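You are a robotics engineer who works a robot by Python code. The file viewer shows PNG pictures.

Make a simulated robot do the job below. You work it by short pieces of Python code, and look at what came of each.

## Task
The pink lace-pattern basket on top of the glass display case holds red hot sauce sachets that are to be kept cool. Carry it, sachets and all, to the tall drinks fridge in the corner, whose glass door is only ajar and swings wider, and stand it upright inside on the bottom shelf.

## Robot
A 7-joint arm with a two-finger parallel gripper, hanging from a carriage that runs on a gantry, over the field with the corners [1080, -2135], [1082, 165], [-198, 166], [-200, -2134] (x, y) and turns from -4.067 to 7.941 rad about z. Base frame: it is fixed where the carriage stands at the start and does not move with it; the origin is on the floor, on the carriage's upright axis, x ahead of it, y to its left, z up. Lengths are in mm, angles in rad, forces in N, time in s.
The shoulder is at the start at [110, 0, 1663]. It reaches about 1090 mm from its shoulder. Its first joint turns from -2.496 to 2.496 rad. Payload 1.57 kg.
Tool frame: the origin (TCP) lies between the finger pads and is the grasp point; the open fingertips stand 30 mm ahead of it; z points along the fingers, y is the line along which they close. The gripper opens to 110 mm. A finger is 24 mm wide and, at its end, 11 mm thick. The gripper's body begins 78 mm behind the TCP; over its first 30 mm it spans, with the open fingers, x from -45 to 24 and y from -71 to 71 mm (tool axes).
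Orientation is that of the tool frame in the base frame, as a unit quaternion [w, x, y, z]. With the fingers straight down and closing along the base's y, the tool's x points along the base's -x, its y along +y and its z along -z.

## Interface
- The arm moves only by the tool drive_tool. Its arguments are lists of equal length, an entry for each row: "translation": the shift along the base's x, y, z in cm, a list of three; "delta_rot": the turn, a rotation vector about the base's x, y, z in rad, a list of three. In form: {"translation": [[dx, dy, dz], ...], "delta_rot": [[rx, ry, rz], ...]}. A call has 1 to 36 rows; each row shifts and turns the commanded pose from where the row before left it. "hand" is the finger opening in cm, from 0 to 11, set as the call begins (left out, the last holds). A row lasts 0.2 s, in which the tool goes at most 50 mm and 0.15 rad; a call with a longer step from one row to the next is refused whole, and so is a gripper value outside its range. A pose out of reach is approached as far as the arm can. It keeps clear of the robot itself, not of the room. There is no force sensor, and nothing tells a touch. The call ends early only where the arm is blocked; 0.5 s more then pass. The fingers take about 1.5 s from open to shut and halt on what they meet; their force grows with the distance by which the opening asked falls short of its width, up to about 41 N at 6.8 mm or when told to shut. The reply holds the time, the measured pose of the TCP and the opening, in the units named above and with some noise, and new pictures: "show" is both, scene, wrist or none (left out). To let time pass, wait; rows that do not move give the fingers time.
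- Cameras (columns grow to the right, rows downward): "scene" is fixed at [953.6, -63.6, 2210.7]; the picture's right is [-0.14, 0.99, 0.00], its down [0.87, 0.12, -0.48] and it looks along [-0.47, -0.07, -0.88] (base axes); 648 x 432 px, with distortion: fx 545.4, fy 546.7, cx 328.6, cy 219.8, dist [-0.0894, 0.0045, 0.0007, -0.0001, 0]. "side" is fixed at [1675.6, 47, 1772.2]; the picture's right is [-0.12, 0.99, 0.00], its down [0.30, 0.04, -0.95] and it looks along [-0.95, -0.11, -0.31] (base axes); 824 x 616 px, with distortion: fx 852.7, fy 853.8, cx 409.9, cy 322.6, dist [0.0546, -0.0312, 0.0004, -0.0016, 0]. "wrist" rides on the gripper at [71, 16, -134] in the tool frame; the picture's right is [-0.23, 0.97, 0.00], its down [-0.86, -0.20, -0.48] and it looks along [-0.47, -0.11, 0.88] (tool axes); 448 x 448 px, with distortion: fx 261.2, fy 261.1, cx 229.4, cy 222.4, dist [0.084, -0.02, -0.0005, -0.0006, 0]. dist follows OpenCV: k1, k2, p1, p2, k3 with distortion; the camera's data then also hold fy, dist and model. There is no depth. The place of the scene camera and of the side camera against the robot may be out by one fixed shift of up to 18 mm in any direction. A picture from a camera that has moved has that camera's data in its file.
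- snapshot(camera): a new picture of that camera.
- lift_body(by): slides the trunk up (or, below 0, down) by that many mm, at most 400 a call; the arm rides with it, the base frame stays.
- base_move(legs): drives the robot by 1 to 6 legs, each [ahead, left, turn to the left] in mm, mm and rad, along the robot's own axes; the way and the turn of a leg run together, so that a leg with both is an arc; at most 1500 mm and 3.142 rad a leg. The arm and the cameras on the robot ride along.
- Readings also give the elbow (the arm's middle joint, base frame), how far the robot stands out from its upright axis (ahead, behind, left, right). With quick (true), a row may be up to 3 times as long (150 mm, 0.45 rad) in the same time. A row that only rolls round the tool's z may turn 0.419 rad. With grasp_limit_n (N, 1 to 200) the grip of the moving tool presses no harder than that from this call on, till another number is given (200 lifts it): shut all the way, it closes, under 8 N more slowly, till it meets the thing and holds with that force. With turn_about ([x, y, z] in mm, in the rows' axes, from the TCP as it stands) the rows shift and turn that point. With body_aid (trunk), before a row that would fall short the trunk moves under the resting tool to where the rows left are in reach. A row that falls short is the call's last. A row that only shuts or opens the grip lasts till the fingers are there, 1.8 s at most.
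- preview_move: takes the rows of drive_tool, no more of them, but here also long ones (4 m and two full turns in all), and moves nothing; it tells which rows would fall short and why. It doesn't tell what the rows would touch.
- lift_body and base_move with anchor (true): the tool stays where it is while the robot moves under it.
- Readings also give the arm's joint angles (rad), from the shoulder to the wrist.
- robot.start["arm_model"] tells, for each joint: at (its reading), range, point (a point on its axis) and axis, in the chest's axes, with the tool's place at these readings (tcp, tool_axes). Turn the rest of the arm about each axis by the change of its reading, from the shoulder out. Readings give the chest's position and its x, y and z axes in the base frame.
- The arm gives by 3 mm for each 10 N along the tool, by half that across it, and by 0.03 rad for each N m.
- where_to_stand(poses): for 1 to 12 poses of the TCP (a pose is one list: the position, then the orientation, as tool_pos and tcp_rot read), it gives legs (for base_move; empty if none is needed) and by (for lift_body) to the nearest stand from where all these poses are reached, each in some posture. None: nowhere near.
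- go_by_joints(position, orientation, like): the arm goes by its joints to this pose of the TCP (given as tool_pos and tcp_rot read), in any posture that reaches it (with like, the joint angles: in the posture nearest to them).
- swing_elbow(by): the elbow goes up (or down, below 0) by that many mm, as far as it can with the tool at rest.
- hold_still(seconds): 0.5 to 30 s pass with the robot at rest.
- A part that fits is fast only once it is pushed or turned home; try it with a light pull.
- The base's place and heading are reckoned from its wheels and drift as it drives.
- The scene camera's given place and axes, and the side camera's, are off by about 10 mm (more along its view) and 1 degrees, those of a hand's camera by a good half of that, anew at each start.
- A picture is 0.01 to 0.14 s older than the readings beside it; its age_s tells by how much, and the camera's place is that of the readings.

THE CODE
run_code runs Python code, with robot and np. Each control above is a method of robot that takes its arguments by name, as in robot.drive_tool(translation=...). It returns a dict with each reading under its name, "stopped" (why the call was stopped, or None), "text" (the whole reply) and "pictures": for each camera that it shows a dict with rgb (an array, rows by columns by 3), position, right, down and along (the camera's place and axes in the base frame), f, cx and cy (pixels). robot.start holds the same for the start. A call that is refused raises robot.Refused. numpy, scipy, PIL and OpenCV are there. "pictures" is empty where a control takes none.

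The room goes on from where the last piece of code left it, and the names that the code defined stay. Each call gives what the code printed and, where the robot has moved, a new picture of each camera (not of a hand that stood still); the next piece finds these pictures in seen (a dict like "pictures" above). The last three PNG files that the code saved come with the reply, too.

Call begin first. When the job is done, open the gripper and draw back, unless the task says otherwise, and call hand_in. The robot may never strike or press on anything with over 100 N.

Request:
begin()

```text
The code runs in /workdir/runs/start0.
time: 0.0
tool_pos: [-302.1, 375.1, 999.3]
tcp_rot: [0.001, 0.0, 1.0, 0.0]
opening: 110.1
joint angles: [-1.609, 0.204, -0.55, 0.182, 2.318, 0.559, -0.801]
elbow: [-153.6, 219.8, 1303.2]
trunk travel left (down, up): [-517.0, 78.0]
robot x, y, heading: [-0.5, 0.2, 0.002]
stands out: [344.0, 398.0, 446.0, 100.0]
chest position: [-0.3, -0.8, 1578.4]
chest axes: [[1.0, 0.0, 0.0], [0.0, 1.0, 0.0], [0.0, 0.0, 1.0]]
at 0 s; pictures: scene, wrist, side
```

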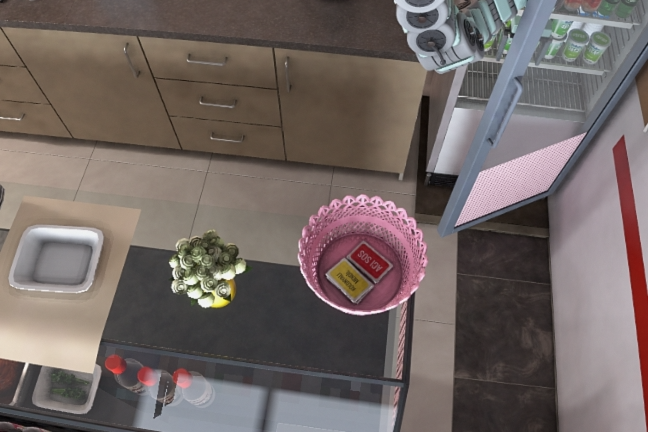

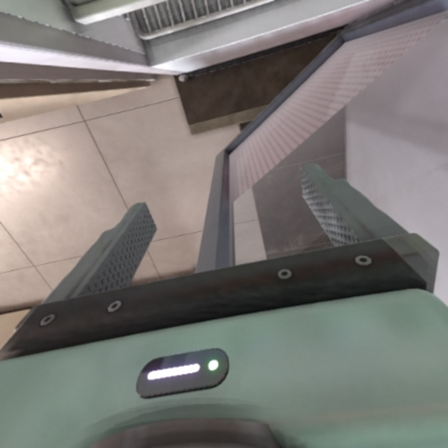

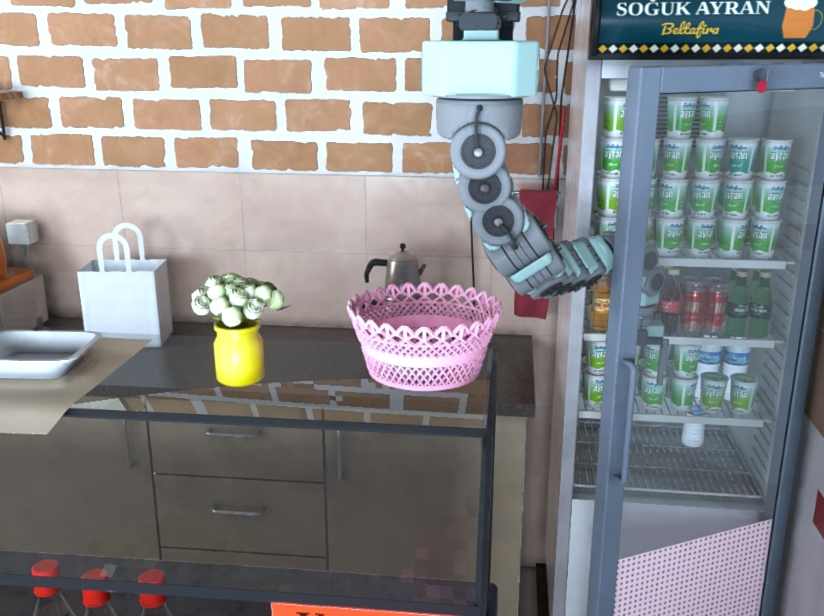

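```python
import json
for k,v in robot.start.items():
    if k=='pictures':
        for c,p in v.items():
            print(c,{a:(b if a!='rgb' else b.shape) for a,b in p.items()})
    else: print(k,v)
from PIL import Image
for c in ['scene','side','wrist']:
    im=Image.fromarray(robot.start['pictures'][c]['rgb'])
    im.resize((im.width*2,im.height*2),Image.LANCZOS).save(f'{c}0.png')
print([m for m in dir(robot) if not m.startswith('_')])
```

```text
stopped None
text time: 0.0
tool_pos: [-302.1, 375.1, 999.3]
tcp_rot: [0.001, 0.0, 1.0, 0.0]
opening: 110.1
joint angles: [-1.609, 0.204, -0.55, 0.182, 2.318, 0.559, -0.801]
elbow: [-153.6, 219.8, 1303.2]
trunk travel left (down, up): [-517.0, 78.0]
robot x, y, heading: [-0.5, 0.2, 0.002]
stands out: [344.0, 398.0, 446.0, 100.0]
chest position: [-0.3, -0.8, 1578.4]
chest axes: [[1.0, 0.0, 0.0], [0.0, 1.0, 0.0], [0.0, 0.0, 1.0]]
time 0.0
tool_pos [-302.1, 375.1, 999.3]
tcp_rot [0.001, 0.0, 1.0, 0.0]
opening 110.1
joint angles [-1.609, 0.204, -0.55, 0.182, 2.318, 0.559, -0.801]
elbow [-153.6, 219.8, 1303.2]
trunk travel left (down, up) [-517.0, 78.0]
robot x, y, heading [-0.5, 0.2, 0.002]
stands out [344.0, 398.0, 446.0, 100.0]
chest position [-0.3, -0.8, 1578.4]
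chest axes [[1.0, 0.0, 0.0], [0.0, 1.0, 0.0], [0.0, 0.0, 1.0]]
scene {'position': array([ 953.6,  -63.6, 2210.7]), 'right': array([-0.141,  0.99 ,  0.   ]), 'down': array([ 0.8711,  0.1241, -0.4752]), 'along': array([-0.4705, -0.067 , -0.8799]), 'f': 545.4, 'cx': 328.6, 'cy': 219.8, 'fy': 546.7, 'dist': array([-0.0894,  0.0045,  0.0007, -0.0001,  0.    ]), 'model': 'radial', 'age_s': 0.074, 'rgb': (432, 648, 3)}
wrist {'position': array([-373.2,  392.3, 1134.3]), 'right': array([2.260e-01, 9.741e-01, 8.000e-04]), 'down': array([ 0.8563, -0.199 ,  0.4766]), 'along': array([ 0.4644, -0.107 , -0.8791]), 'f': 261.2, 'cx': 229.4, 'cy': 222.4, 'fy': 261.1, 'dist': array([ 0.084 , -0.02  , -0.0005, -0.0006,  0.    ]), 'model': 'radial', 'age_s': 0.099, 'rgb': (448, 448, 3)}
side {'position': array([1675.6,   47. , 1772.2]), 'right': array([-0.1154,  0.9933,  0.    ]), 'down': array([ 0.3034,  0.0353, -0.9522]), 'along': array([-0.9459, -0.1099, -0.3054]), 'f': 852.7, 'cx': 409.9, 'cy': 322.6, 'fy': 853.8, 'dist': array([ 0.0546, -0.0312,  0.0004, -0.0016,  0.    ]), 'model': 'radial', 'age_s': 0.072, 'rgb': (616, 824, 3)}
arm_model {'at': [-1.60937, 0.20368, -0.54943, 0.18221, 2.31815, 0.55816, -0.80111], 'range': [[-2.46091, 2.46091], [-0.41888, 0.64577], [-0.62832, 0.62832], [-0.29671, 0.64577], [-2.86234, 2.86234], [-0.68068, 0.68068], [-3.00197, 3.00197]], 'point': [[110.0, 0.0, 85.0], [108.5, 39.0, -123.6], [71.8, 106.9, -222.5], [-151.5, 218.9, -274.4], [-196.6, 265.4, -267.6], [-302.4, 374.5, -345.2], [-302.4, 374.5, -405.2]], 'axis': [[0.0, 0.0, -1.0], [2.9978, 0.1155, 0.0], [0.0631, -1.6367, -1.1478], [1.7386, 2.1131, -2.9176], [-0.6924, 0.7139, 0.1044], [-2.1535, -2.0886, -0.0005], [-0.0004, 0.0007, -1.0]], 'slides': [False, False, False, False, False, False, False],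 'tcp': [-302.5, 374.6, -578.2], 'tool_axes': [[-1.0, -0.0003, 0.0004], [-0.0003, 1.0, 0.0007], [-0.0004, 0.0007, -1.0]]}
['Refused', 'start']
at 0 s; pictures: scene0.png, side0.png, wrist0.png
```

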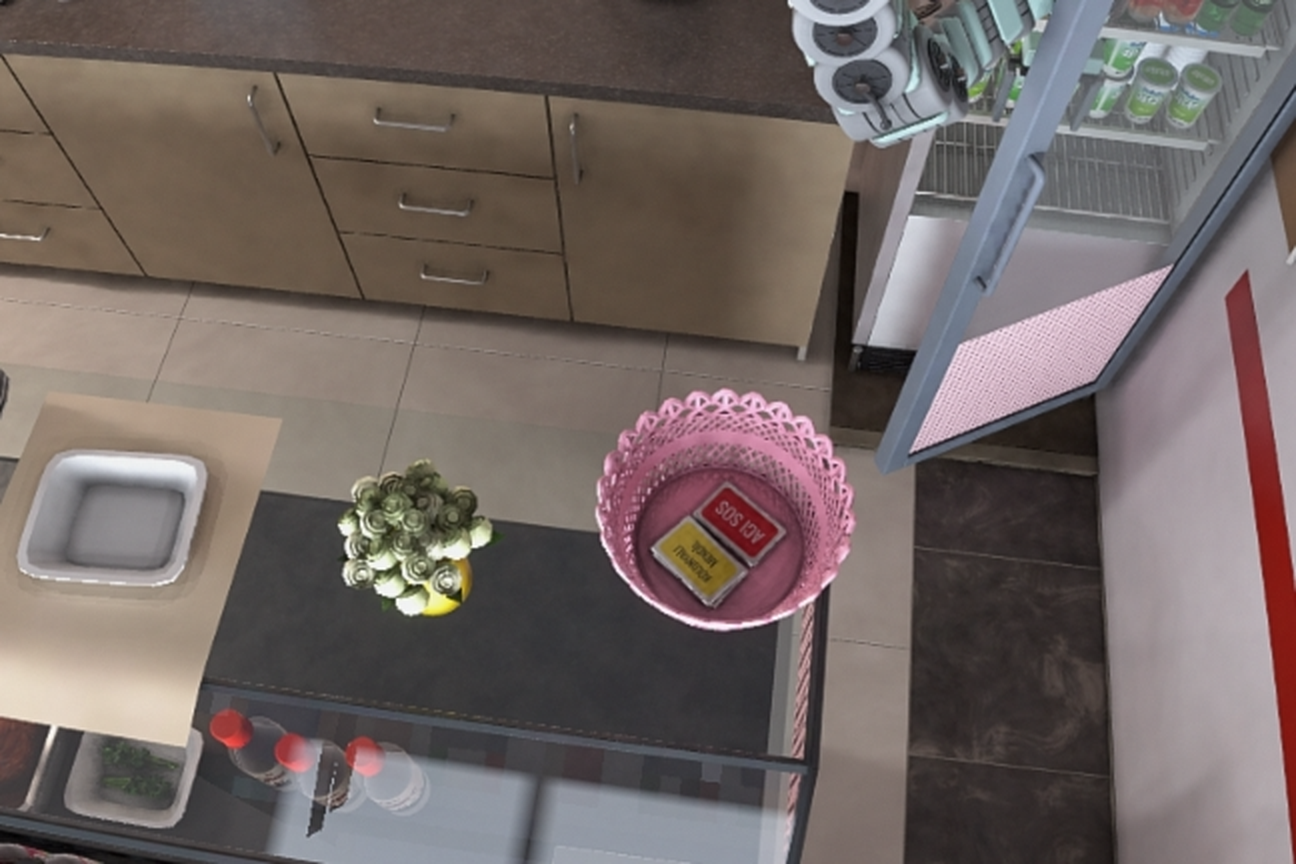

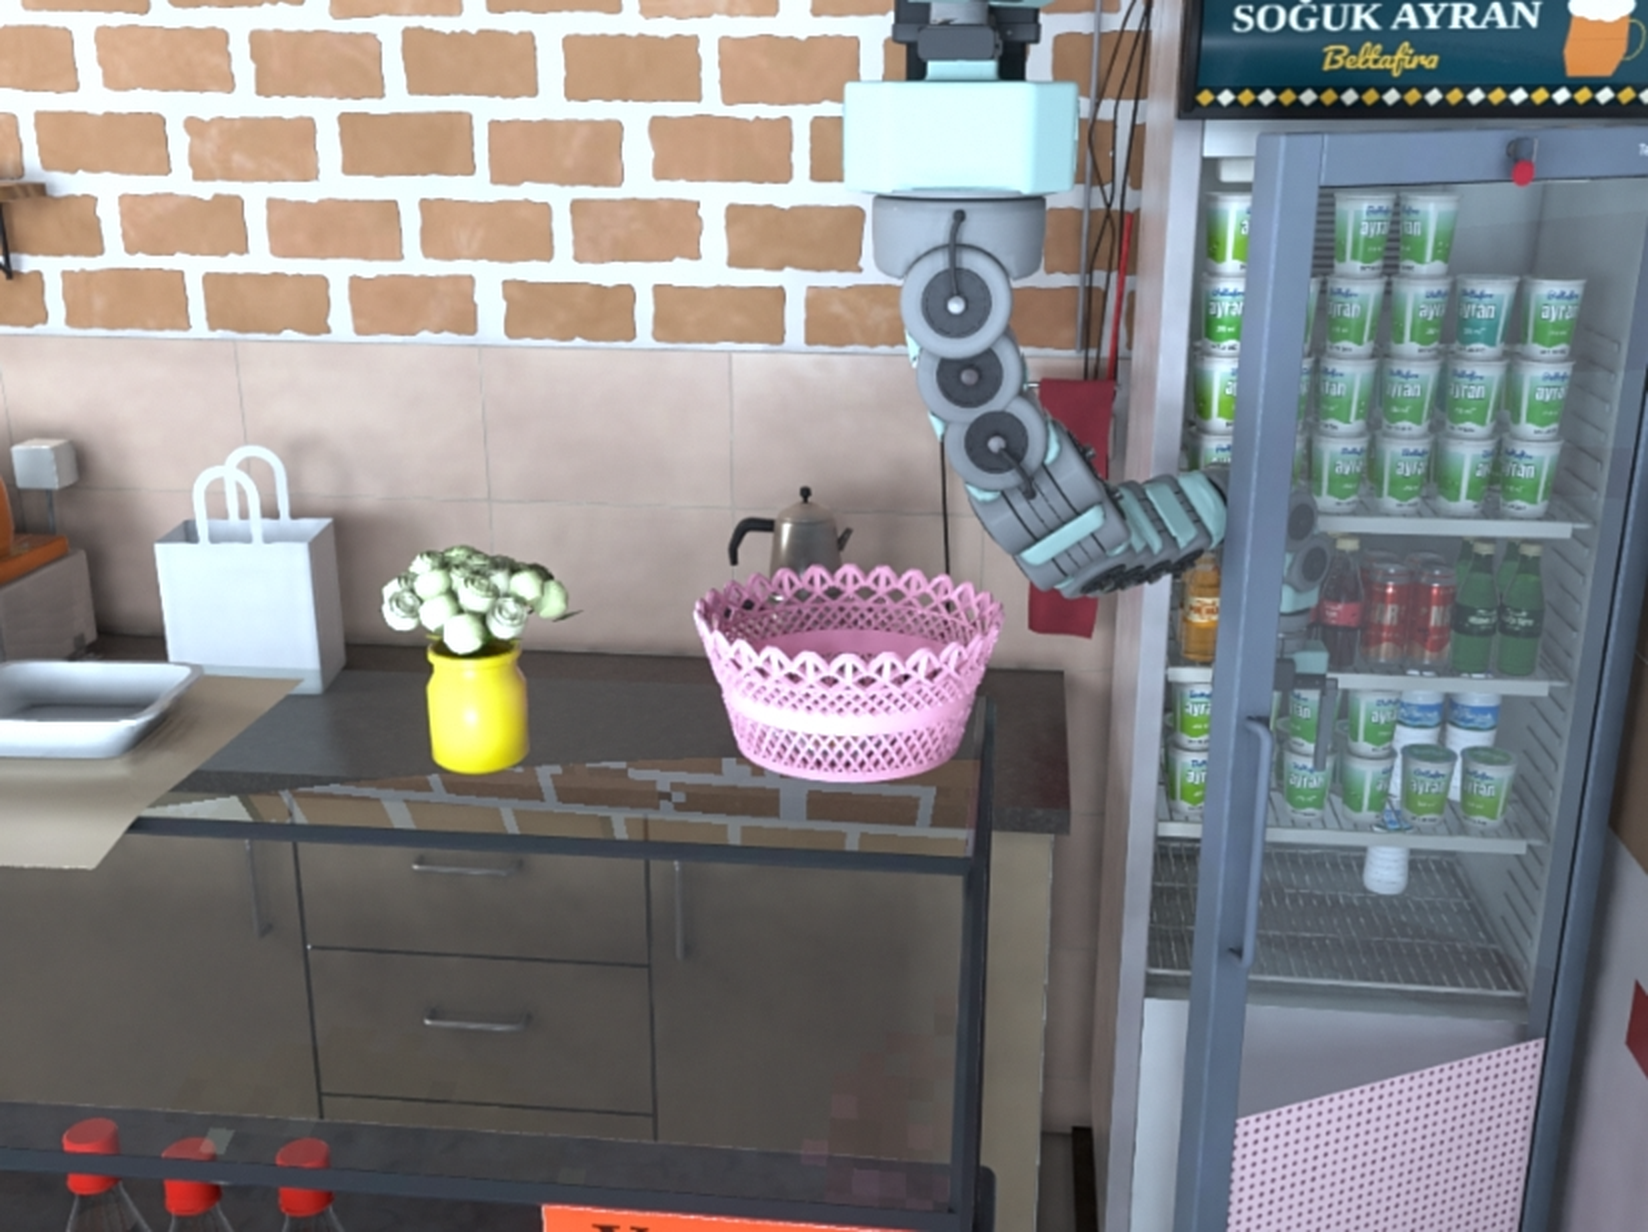

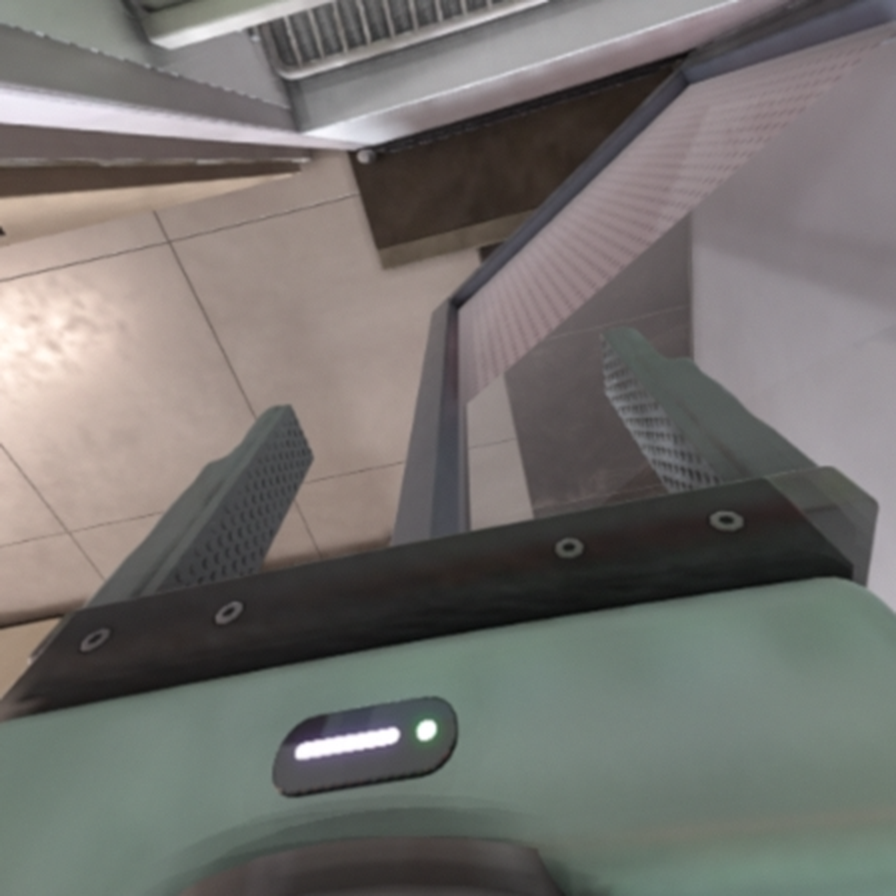

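```python
import cv2, numpy as np
from scipy.spatial.transform import Rotation as Rot
from PIL import Image, ImageDraw
np.set_printoptions(precision=1,suppress=True,linewidth=150)
P0=robot.start['pictures']
def K(c): return np.array([[c['f'],0,c['cx']],[0,c['fy'],c['cy']],[0,0,1.]])
def Rc(c): return np.array([c['right'],c['down'],c['along']],float)
def ray(c,uv):
    p=cv2.undistortPoints(np.array([[uv]],float),K(c),np.array(c['dist'],float))[0,0]
    d=Rc(c).T@np.array([p[0],p[1],1.]); return np.array(c['position'],float),d/np.linalg.norm(d)
def proj(c,X):
    X=np.atleast_2d(np.array(X,float)); Y=(X-np.array(c['position']))@Rc(c).T
    uv,_=cv2.projectPoints(Y,np.zeros(3),np.zeros(3),K(c),np.array(c['dist'],float)); return uv[:,0,:]
def onplane(c,uv,axis,val):
    o,d=ray(c,uv); t=(val-o[axis])/d[axis]; return o+t*d
def tri(obs):
    A=np.zeros((3,3));b=np.zeros(3);rs=[]
    for c,uv in obs:
        o,d=ray(c,uv);M=np.eye(3)-np.outer(d,d);A+=M;b+=M@o;rs.append((o,M))
    X=np.linalg.solve(A,b); return X,[round(float(np.linalg.norm(M@(X-o))),1) for o,M in rs]
def crop(c,box,s,name,grid=20):
    im=Image.fromarray(c['rgb']).crop(box); im=im.resize((im.width*s,im.height*s),Image.BICUBIC)
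    d=ImageDraw.Draw(im)
    if grid:
        for x in range((box[0]//grid+1)*grid,box[2],grid):
            X=(x-box[0]+.5)*s; d.line([(X,0),(X,8)],fill=(255,255,0)); d.text((X+2,8),str(x),fill=(255,255,0))
            for y in range((box[1]//grid+1)*grid,box[3],grid):
                Y=(y-box[1]+.5)*s; d.line([(X-2,Y),(X+2,Y)],fill=(255,255,0)); d.line([(X,Y-2),(X,Y+2)],fill=(255,255,0))
        for y in range((box[1]//grid+1)*grid,box[3],grid):
            Y=(y-box[1]+.5)*s; d.line([(0,Y),(8,Y)],fill=(255,255,0)); d.text((10,Y-5),str(y),fill=(255,255,0))
    im.save(name)
sc,sd,wr=P0['scene'],P0['side'],P0['wrist']
crop(sc,(400,0,648,260),5,'a.png')
crop(sd,(540,300,824,616),4,'b.png')
print('handle top',tri([(sc,(517,78)),(sd,(625,360))]))
print('handle bot',tri([(sc,(490,141)),(sd,(617,478))]))
print('door bottom corner',tri([(sc,(441,234)),(wr,(220,152))]))
print('shelf FL',tri([(sc,(457,97)),(sd,(574,486)),(wr,(144,38))]))
print('door hinge bottom',tri([(sc,(548,193)),(wr,(341,36))]))
print('basket bottom',onplane(sc,(361,272),2,1300))
```

```text
handle top (array([-136.9,  305.7, 1116. ]), [8.5, 8.5])
handle bot (array([-141.6,  307.7,  824.6]), [10.3, 10.3])
door bottom corner (array([-152.8,  284.7,  129.1]), [20.2, 20.2])
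shelf FL (array([-466.5,  249.7,  626.1]), [30.8, 3.2, 28.0])
door hinge bottom (array([-395. ,  722.2,  191.6]), [4.4, 4.4])
basket bottom [ 564.2  -59.9 1300. ]
at 0 s; pictures: a.png, b.png
```

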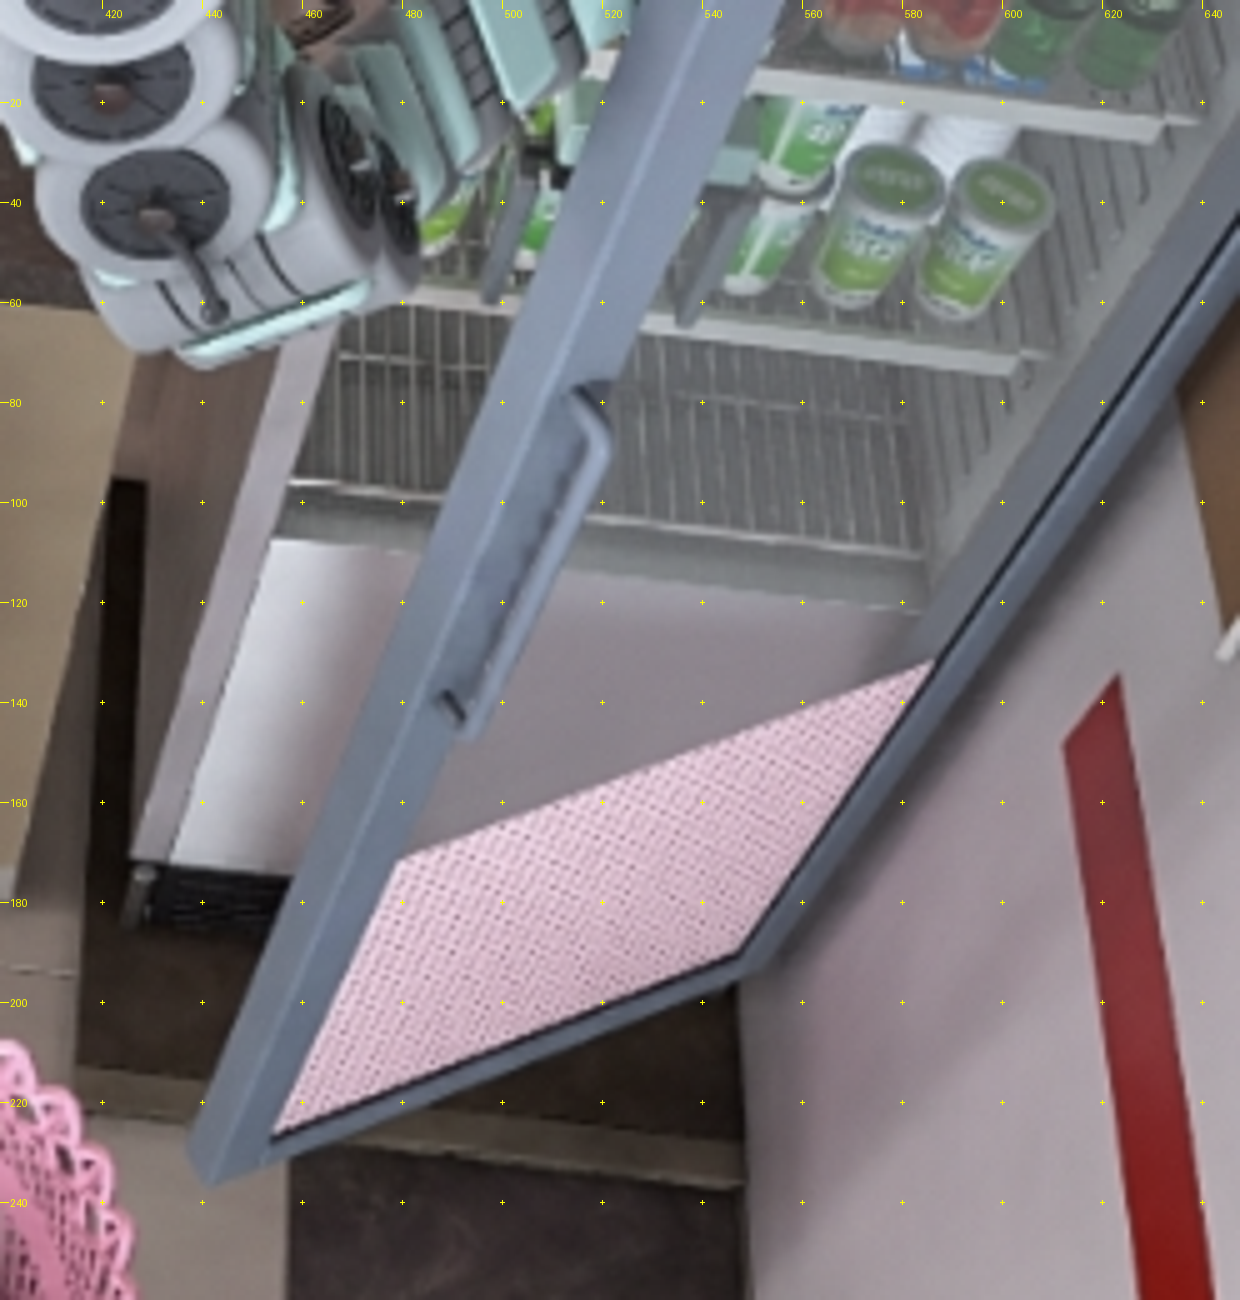

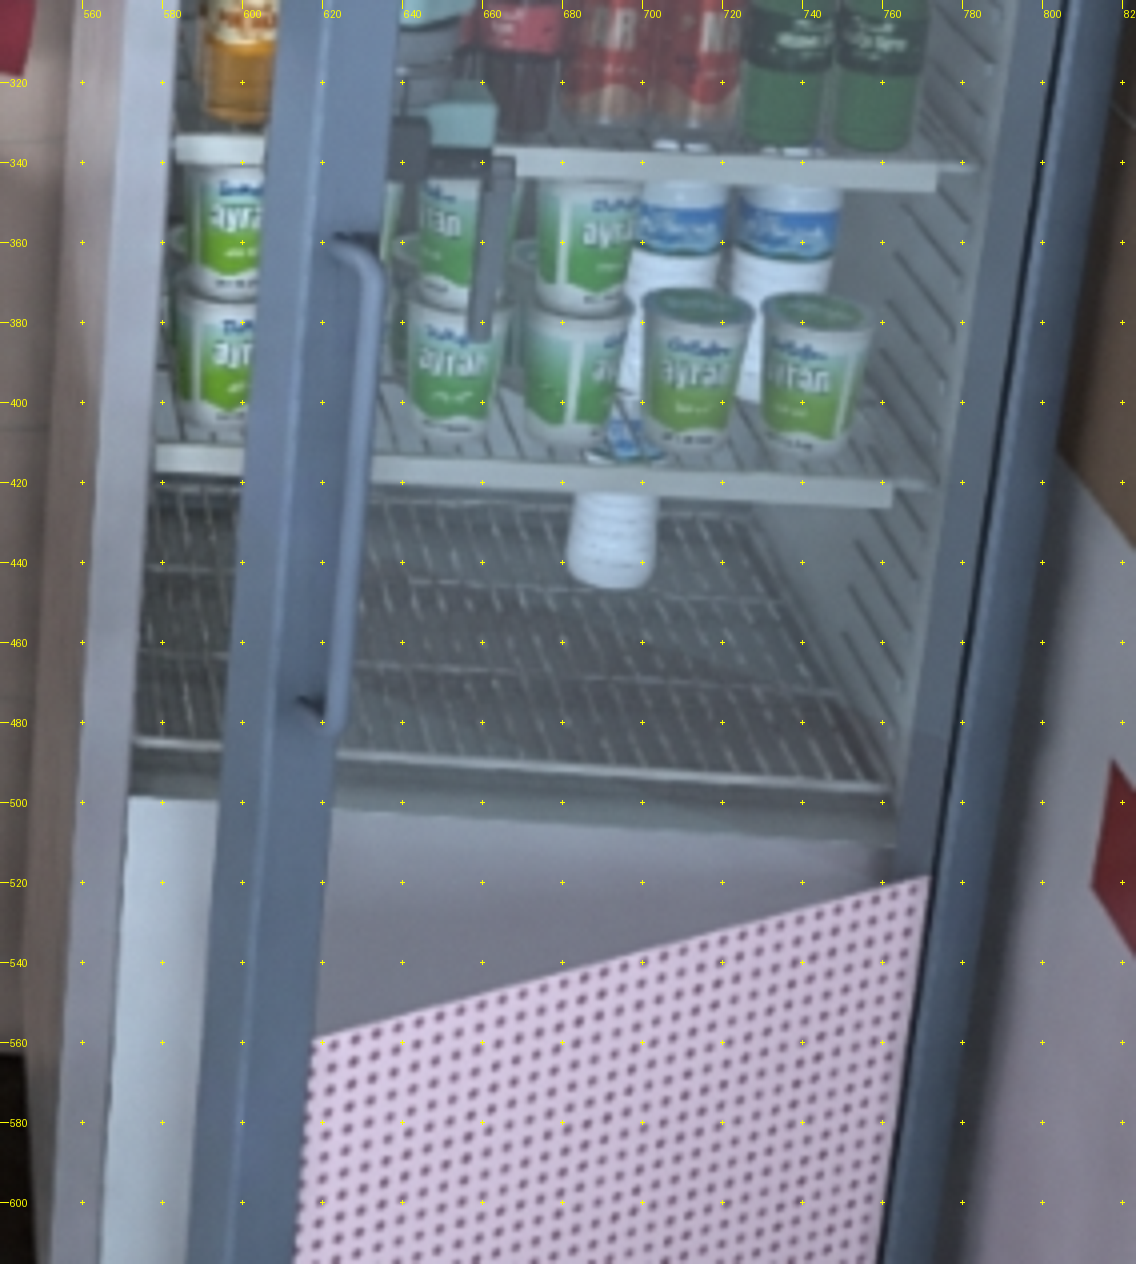

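```python
def T(name,*obs): 
    X,e=tri(obs); print(name,X,e); return X
T('finger R tip',(sc,(537,64)),(sd,(659.5,384)))
print('expected',proj(sc,[-302,375+60,969]),proj(sd,[-302,375+60,969]),proj(sc,[-302,375-60,969]))
T('shelf0 FL',(sc,(457,96)),(sd,(573,485)))
T('shelf0 FR',(sc,(584,111)),(sd,(762,497)))
T('sill L',(sc,(454,108)),(sd,(571.5,499)))
T('sill R',(sc,(584,122)),(sd,(763,511)))
T('shelf1 strip R top',(sc,(603,70)),(sd,(762.5,421)))
T('shelf1 strip R bot',(sc,(601.5,74.5)),(sd,(762,426)))
T('shelf2 strip R bot',(sc,(631,28)),(sd,(773,347)))
T('pink top L',(sc,(479,172)),(sd,(618,559.5)))
T('pink top R',(sc,(587,131)),(sd,(772,518.5)))
T('handle top base',(sc,(515,77)),(sd,(623,360)))
T('handle bot base',(sc,(488,139)),(sd,(615,474)))
T('red strip',(sc,(623,134)),(sd,(817.5,489)))
crop(sc,(280,180,440,330),7,'a.png',10)
crop(sd,(330,270,520,440),6,'b.png',10)
crop(sd,(400,0,824,330),3,'c.png',20)
```

```text
finger R tip [-340.4  419.   982.6] [12.3, 12.3]
expected [[545.5  76.6]] [[663.2 396.4]] [[507.   71.8]]
shelf0 FL [-519.   242.3  598.5] [12.9, 12.9]
shelf0 FR [-538.2  752.   583.6] [18.1, 18.1]
sill L [-473.7  235.9  579.4] [13.3, 13.3]
sill R [-499.2  751.3  563.5] [13.4, 13.4]
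shelf1 strip R top [-532.9  727.4  812.7] [16.1, 16.1]
shelf1 strip R bot [-517.8  723.2  804.9] [16.0, 16.0]
shelf2 strip R bot [-507.1  722.2 1031.5] [14.4, 14.4]
pink top L [-188.9  331.4  580.5] [11.1, 11.1]
pink top R [-452.1  758.9  568.4] [15.5, 15.5]
handle top base [-141.9  301.6 1114. ] [9.1, 9.1]
handle bot base [-140.9  300.6  834.5] [12.1, 12.1]
red strip [-321.8  809.7  730.4] [16.1, 16.1]
at 0 s; pictures: a.png, b.png, c.png
```

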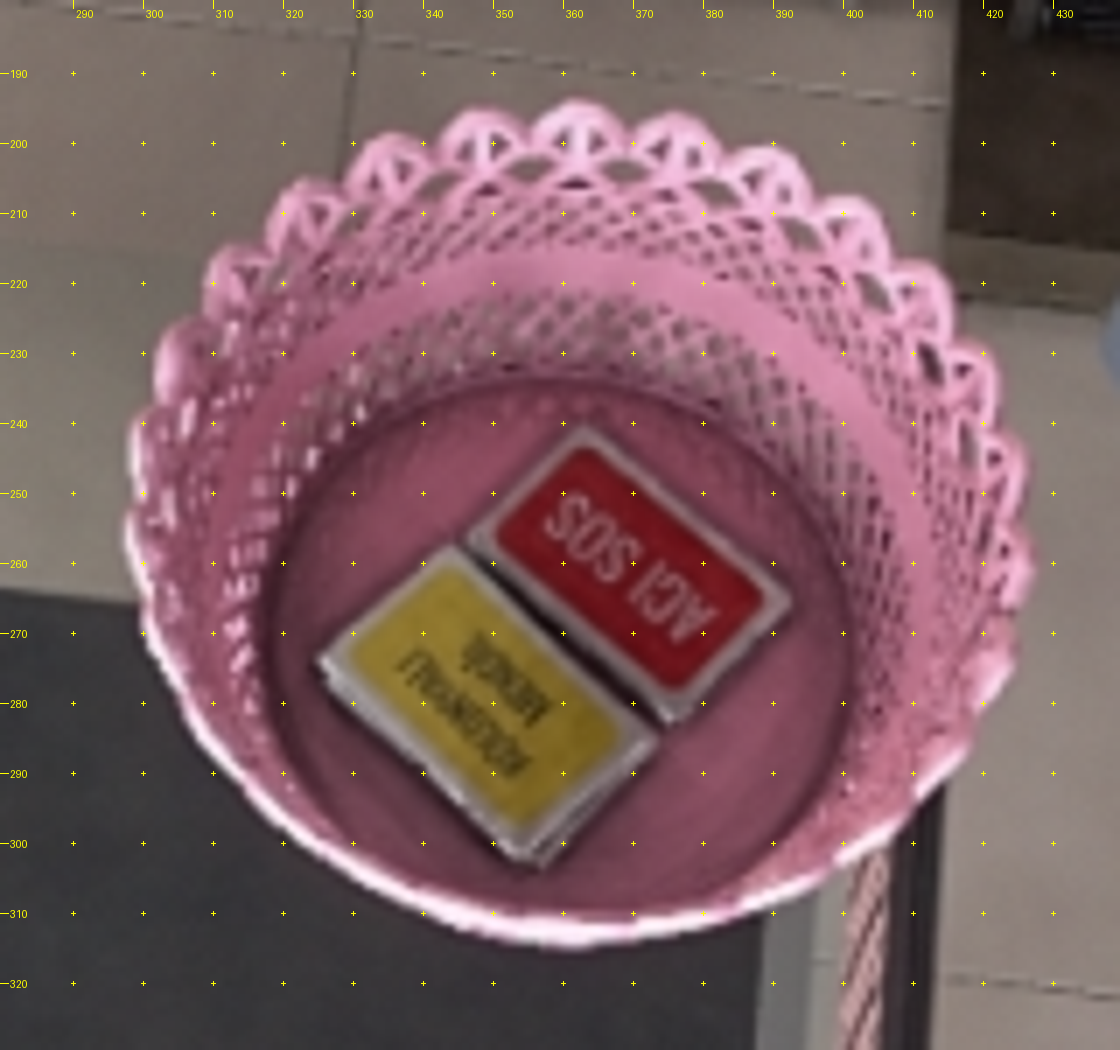

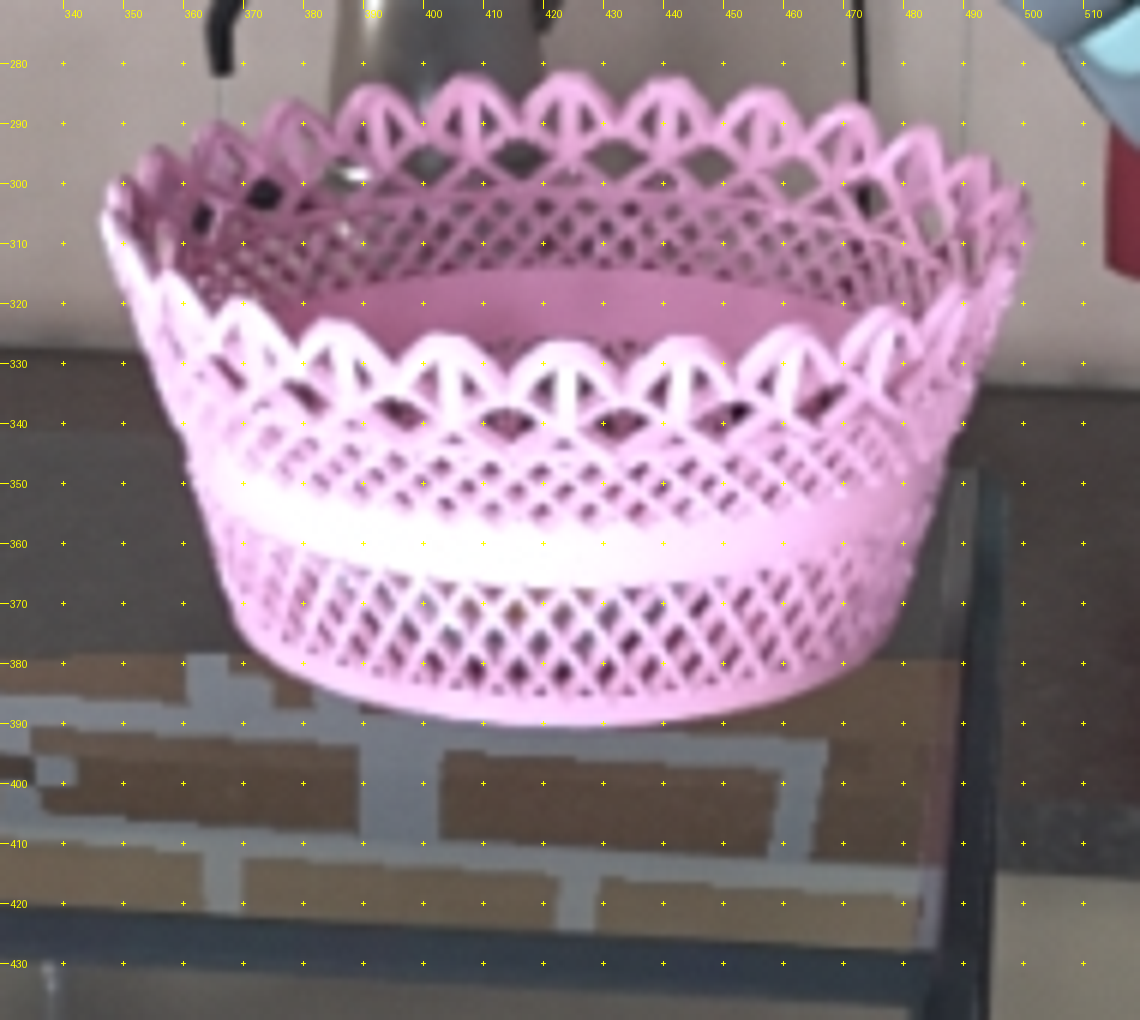

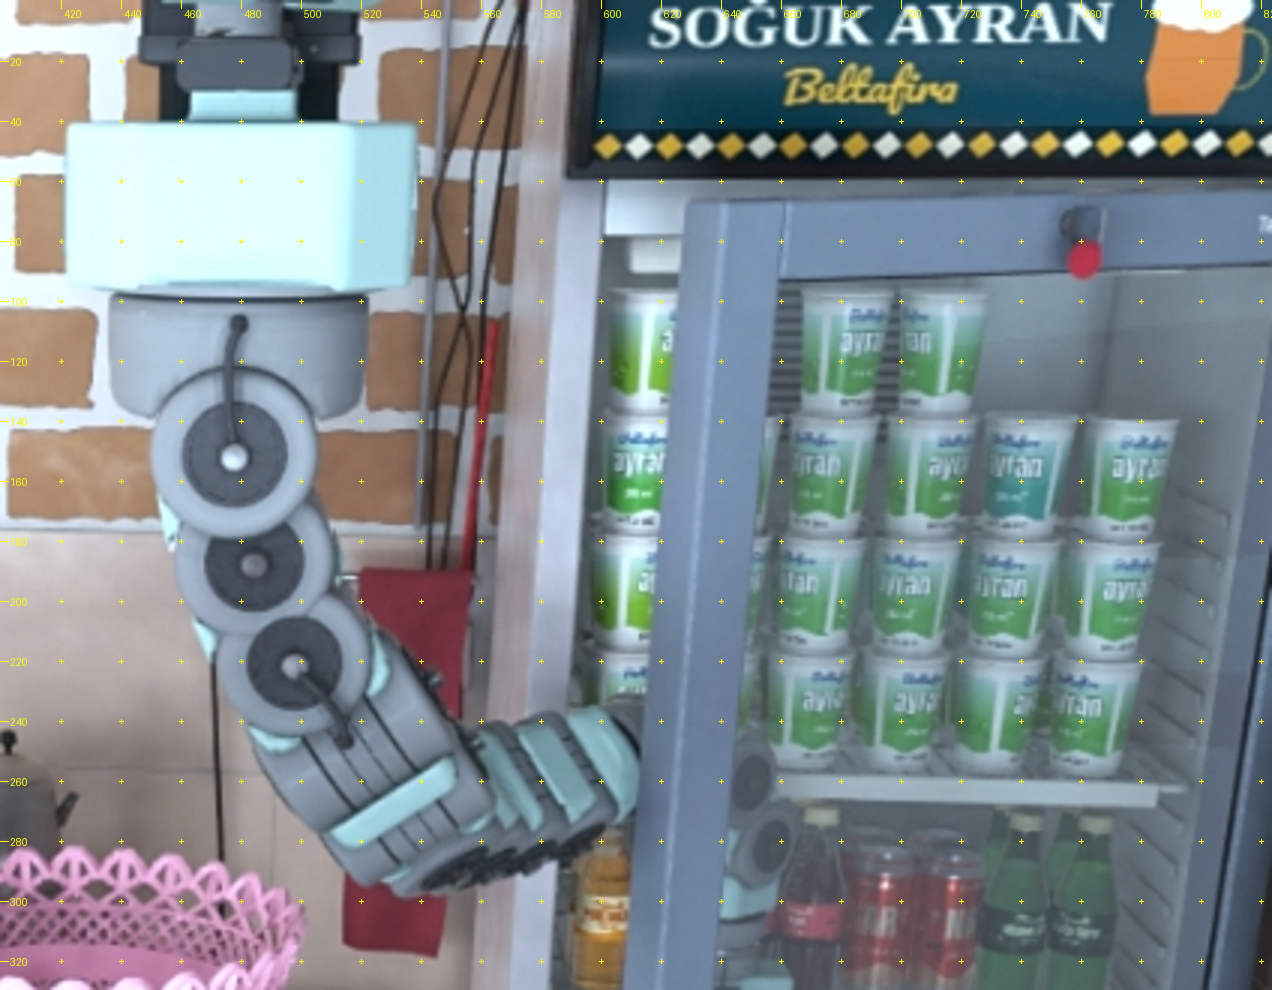

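```python
LOG=[]
def snap(tag,cams=('scene','side','wrist')):
    e={'tag':tag}
    for c in cams:
        r=robot.snapshot(camera=c); e[c]=r['pictures'][c]
    e['r']={k:v for k,v in r.items() if k!='pictures'}
    LOG.append(e); return e
def st(r):
    print('t',r.get('time'),'pos',r.get('tool_pos'),'q',r.get('tcp_rot'),'open',r.get('opening'),'stopped',r.get('stopped'))
    print('   j',r.get('joint angles'),'elbow',r.get('elbow'),'base',r.get('robot x, y, heading'),'chest',r.get('chest position'))
e=snap('start'); print(e['r'].keys())
r=robot.base_move(legs=[[0,-120,0]]); print(r['text'])
e=snap('b120')
Image.fromarray(e['wrist']['rgb']).resize((896,896)).save('a.png')
```

```text
dict_keys(['stopped', 'text', 'taken'])
time: 1.1
tool_pos: [-303.7, 252.7, 1000.1]
tcp_rot: [0.001, 0.0, 1.0, 0.0]
opening: 110.1
joint angles: [-1.611, 0.202, -0.55, 0.183, 2.314, 0.559, -0.801]
elbow: [-150.6, 96.3, 1302.0]
trunk travel left (down, up): [-517.0, 78.0]
robot x, y, heading: [1.9, -120.6, 0.001]
stands out: [344.0, 398.0, 444.0, 101.0]
chest position: [0.2, -120.8, 1578.3]
chest axes: [[1.0, 0.0, 0.0], [0.0, 1.0, -0.001], [0.0, 0.001, 1.0]]
at 1 s; pictures: scene, wrist, side, a.png
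```

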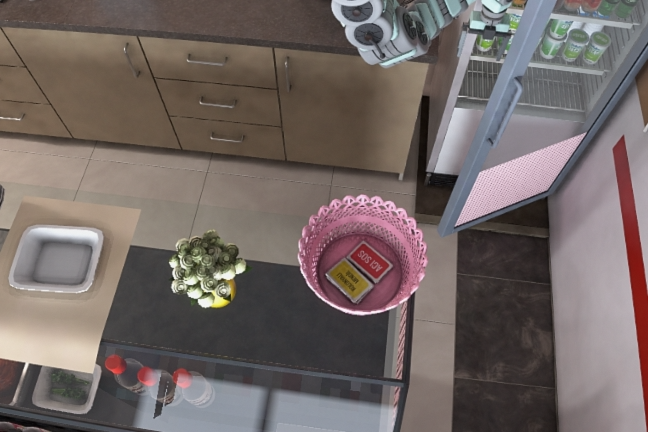

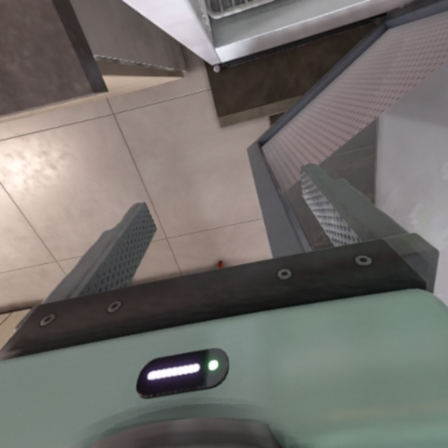

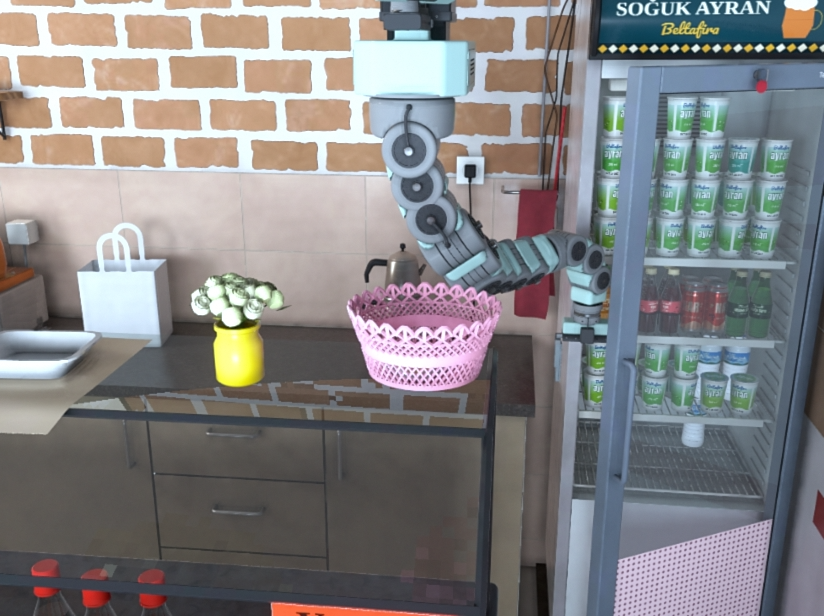

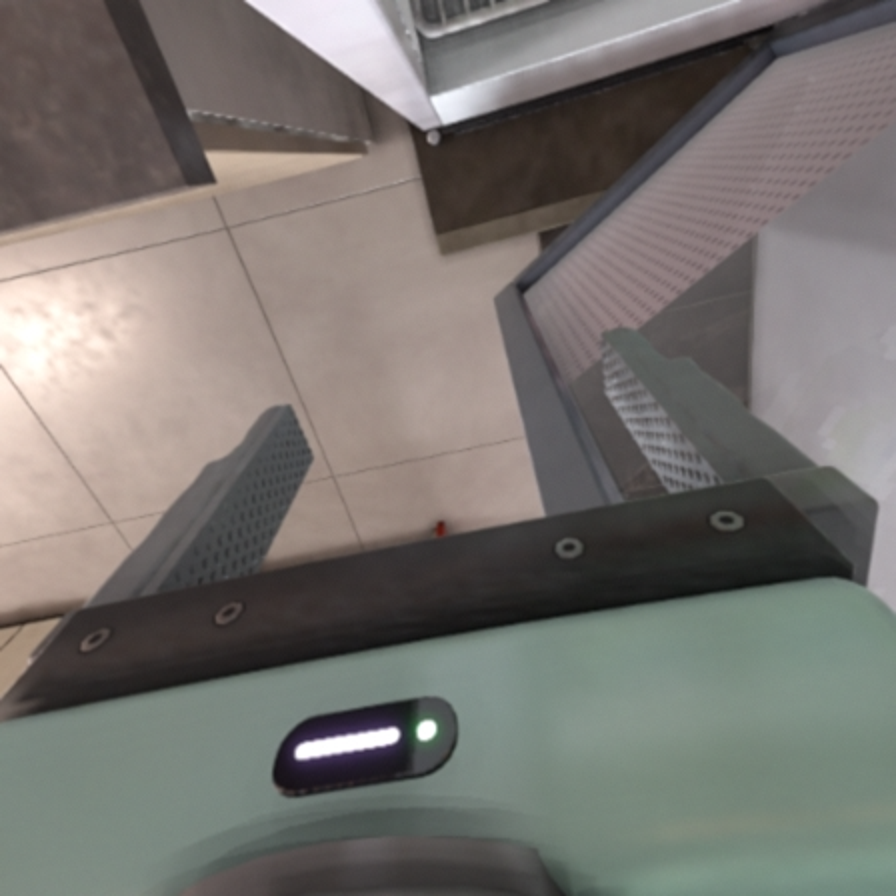

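```python
LAST=r
def q2R(q): return Rot.from_quat([q[1],q[2],q[3],q[0]])
def R2q(R):
    x,y,z,w=R.as_quat(); return [float(w),float(x),float(y),float(z)]
def snap(tag,cams=('scene','side','wrist')):
    e={'tag':tag}
    for c in cams:
        r=robot.snapshot(camera=c); e[c]=r['pictures'][c]
    e['r']={k:v for k,v in LAST.items() if k!='pictures'}
    LOG.append(e); return e
LOG[0]['r']={k:v for k,v in robot.start.items() if k!='pictures'}
LOG[1]['r']={k:v for k,v in LAST.items() if k!='pictures'}
LAST=robot.base_move(legs=[[0,-230,0]]); st(LAST)
LAST=robot.hold_still(seconds=0.5); st(LAST)
e=snap('b350')
print(robot.preview_move(translation=[[20,0,0]],delta_rot=[[0,0,0]]))
print(robot.where_to_stand(poses=[[-560,500,680,*R2q(Rot.from_rotvec([0,0.8,0])*q2R([0,0,1,0]))]]))
```

```text
t 3.0 pos [-300.7, 27.1, 1000.5] q [0.0, 0.002, 1.0, 0.001] open 110.1 stopped None
   j [-1.609, 0.204, -0.55, 0.183, 2.316, 0.559, -0.801] elbow [-150.3, -129.2, 1302.3] base [-1.4, -348.1, -0.003] chest [-0.7, -348.7, 1579.3]
t 3.5 pos [-302.5, 27.9, 1000.3] q [0.0, 0.002, 1.0, 0.0] open 110.1 stopped None
   j [-1.609, 0.204, -0.55, 0.182, 2.318, 0.559, -0.801] elbow [-150.3, -129.5, 1304.1] base [-1.4, -348.6, -0.003] chest [-0.7, -349.2, 1579.3]
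{'stopped': None, 'text': 'every row is in reach', 'every row is in reach': '', 'pictures': {}}
{'stopped': None, 'text': 'legs: [[-150.0, 375.0, 0.0]]\nby: -500.0', 'legs': [[-150.0, 375.0, 0.0]], 'by': -500.0, 'pictures': {}}
at 3 s; pictures: scene, wrist, side
```

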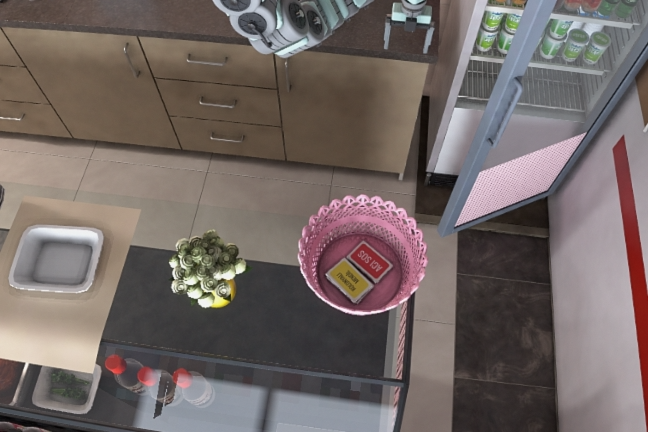

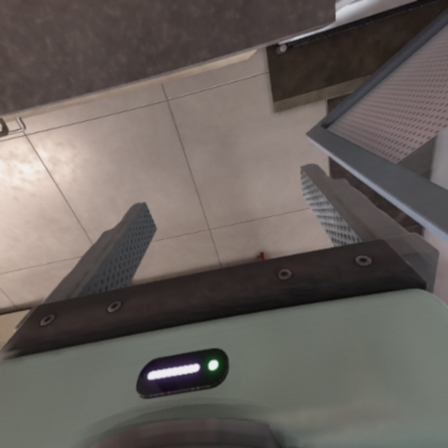

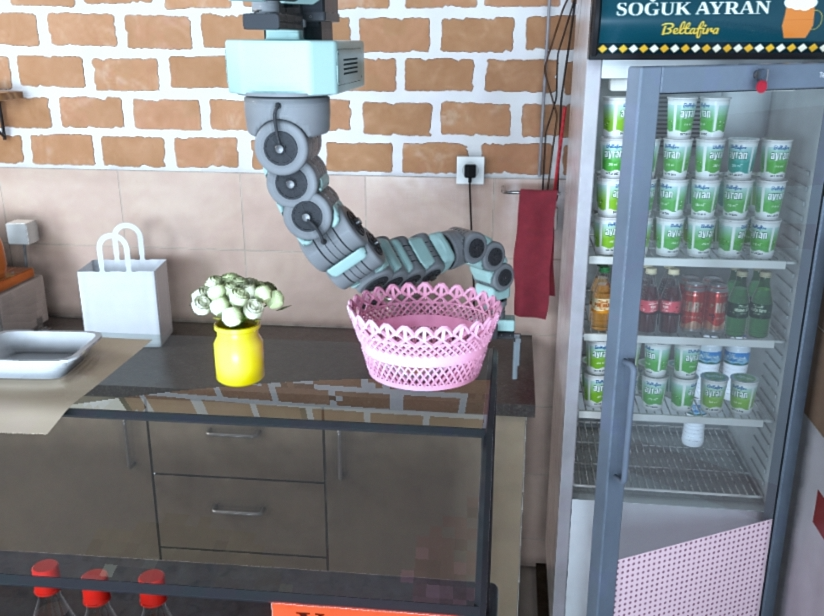

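```python
X=T('case front top right',(sc,(405,383)),(sd,(488,430)))
print('back top right',onplane(sd,(495,349),2,X[2]))
T('basket far rim',(sc,(362,194)),(sd,(424.5,281.5)))
T('basket near rim',(sc,(361,313.5)),(sd,(424,326.5)))
T('basket left rim',(sc,(298,252)),(sd,(347,303)))
T('basket right rim',(sc,(427,258)),(sd,(501,304)))
T('basket base centre',(sc,(359.5,272)),(sd,(423,369)))
T('counter corner',(sc,(432,62)),(sd,(535,405)))
print('dark worktop edge',onplane(sc,(200,255),2,900),onplane(sc,(200,255),2,800))
T('paper corner',(sc,(140,209)),(sd,(151,340)))
T('flowers',(sc,(207,262)),(sd,(235,287)))
crop(LOG[-1]['scene'],(360,0,460,80),9,'a.png',10)
crop(LOG[-1]['side'],(470,290,550,400),8,'b.png',10)
print(proj(sc,[[-302.5,28+60,970],[-302.5,28-60,970]]),proj(sd,[[-302.5,28+60,970]]))
```

```text
case front top right [ 761.4   31.  1348.8] [1.6, 1.6]
back top right [ 476.9   34.7 1348.8]
basket far rim [ 493.6  -71.8 1453.2] [2.6, 2.6]
basket near rim [ 693.1  -51.5 1450.5] [1.6, 1.6]
basket left rim [ 610.1 -160.2 1452.3] [0.3, 0.3]
basket right rim [ 591.9   39.4 1452.1] [2.5, 2.5]
basket base centre [ 588.  -62. 1355.] [0.7, 0.7]
counter corner [-388.1  112.2  891.3] [21.4, 21.4]
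dark worktop edge [ 405.6 -486.2  900. ] [ 363.8 -518.5  800. ]
paper corner [ 524.6 -471.7 1359. ] [1.4, 1.4]
flowers [ 659.7 -289.9 1482.9] [4.6, 4.6]
[[434.1  62.9]
 [395.6  58.5]] [[518.6 389.4]]
at 3 s; pictures: a.png, b.png
```

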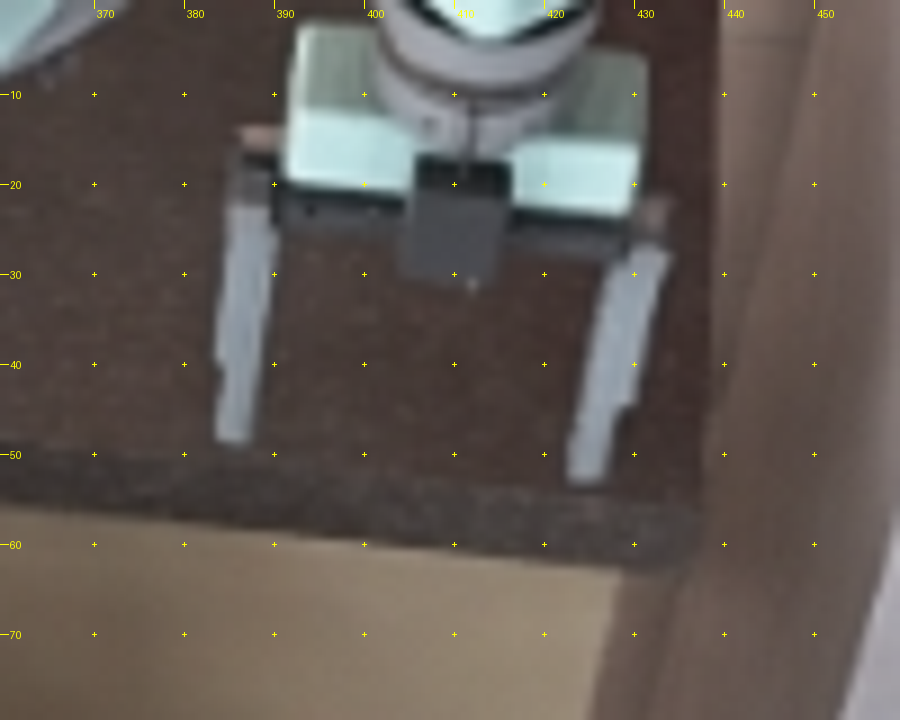

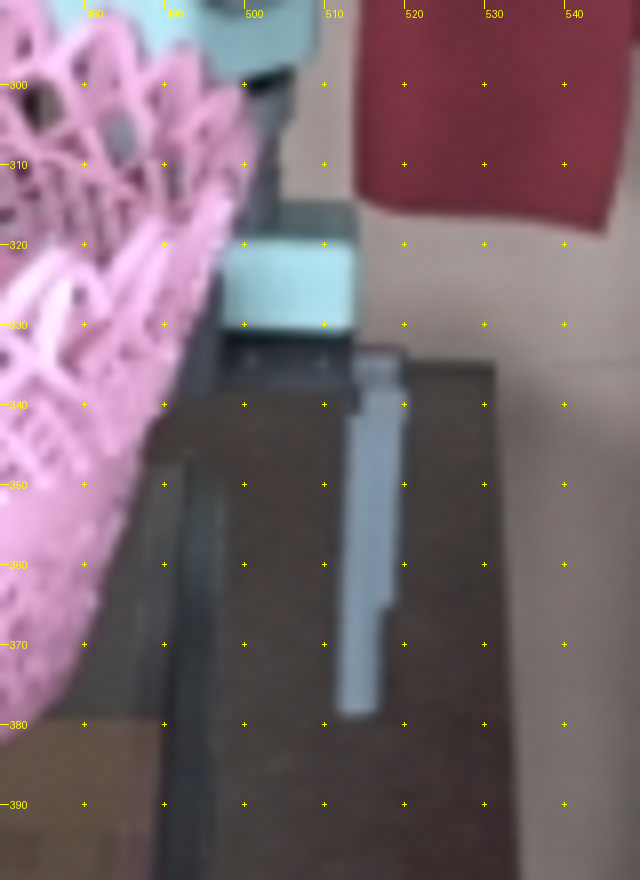

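```python
DATA=[]
def rec(r):
    global LAST
    LAST=r
    if 'joint angles' in r: DATA.append({k:v for k,v in r.items() if k not in('pictures','text')})
    return r
rec(robot.start); rec(LOG[1]['r']); rec(LOG[2]['r'])
def cur(): return np.array(LAST['tool_pos'],float),q2R(LAST['tcp_rot'])
def rows_to(p0,R0,p1,R1,v=25,w=0.08,ease=True):
    dp=np.array(p1,float)-p0; rv=(R1*R0.inv()).as_rotvec()
    n=max(1,int(np.ceil(max(np.linalg.norm(dp)/v,np.linalg.norm(rv)/w))))
    wts=np.ones(n)
    if ease and n>=2: wts=np.array([0.25,0.6]+[1]*(n-1)+[0.6,0.25])
    wts=wts/wts.sum()
    return [list(dp*k/10) for k in wts],[list(rv*k) for k in wts]
def drive(tr,ro,**kw):
    for i in range(0,len(tr),36):
        r=rec(robot.drive_tool(translation=[[float(a) for a in t] for t in tr[i:i+36]],delta_rot=[[float(a) for a in t] for t in ro[i:i+36]],**kw))
        if r['stopped']: print('STOPPED',r['text']); break
    return r
def goto(p1,R1=None,v=25,w=0.08,check=True,quiet=False,**kw):
    p0,R0=cur()
    if R1 is None: R1=R0
    tr,ro=rows_to(p0,R0,p1,R1,v,w)
    if check:
        pv=robot.preview_move(translation=[[float(a) for a in t] for t in tr[:36]],delta_rot=[[float(a) for a in t] for t in ro[:36]])
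        if 'every row is in reach' not in pv['text']:
            print('PREVIEW:',pv['text']); raise RuntimeError('not in reach')
    r=drive(tr,ro,**kw)
    if not quiet: st(r)
    if r['stopped']: raise RuntimeError('stopped')
    return r
DOWN=q2R([0,0,1,0])
goto([-150,100,1000],DOWN); snap('c1')
goto([0,150,950],DOWN); snap('c2')
crop(LOG[-1]['scene'],(400,80,520,200),7,'a.png',10)
```

```text
t 6.0 pos [-149.4, 99.0, 1000.6] q [0.0, 0.001, 1.0, 0.0] open 110.1 stopped None
   j [-1.515, 0.14, -0.517, 0.309, 2.204, 0.602, -1.332] elbow [-98.1, -113.0, 1283.7] base [-0.5, -347.2, -0.005] chest [-0.1, -348.4, 1577.8]
t 8.5 pos [-1.3, 150.7, 947.8] q [0.0, 0.002, 1.0, 0.0] open 110.1 stopped None
   j [-1.216, 0.136, -0.454, 0.284, 2.327, 0.564, -1.587] elbow [-6.0, -64.6, 1250.2] base [-0.5, -347.2, -0.005] chest [-0.2, -348.5, 1577.8]
at 8 s; pictures: scene, wrist, side, a.png
```

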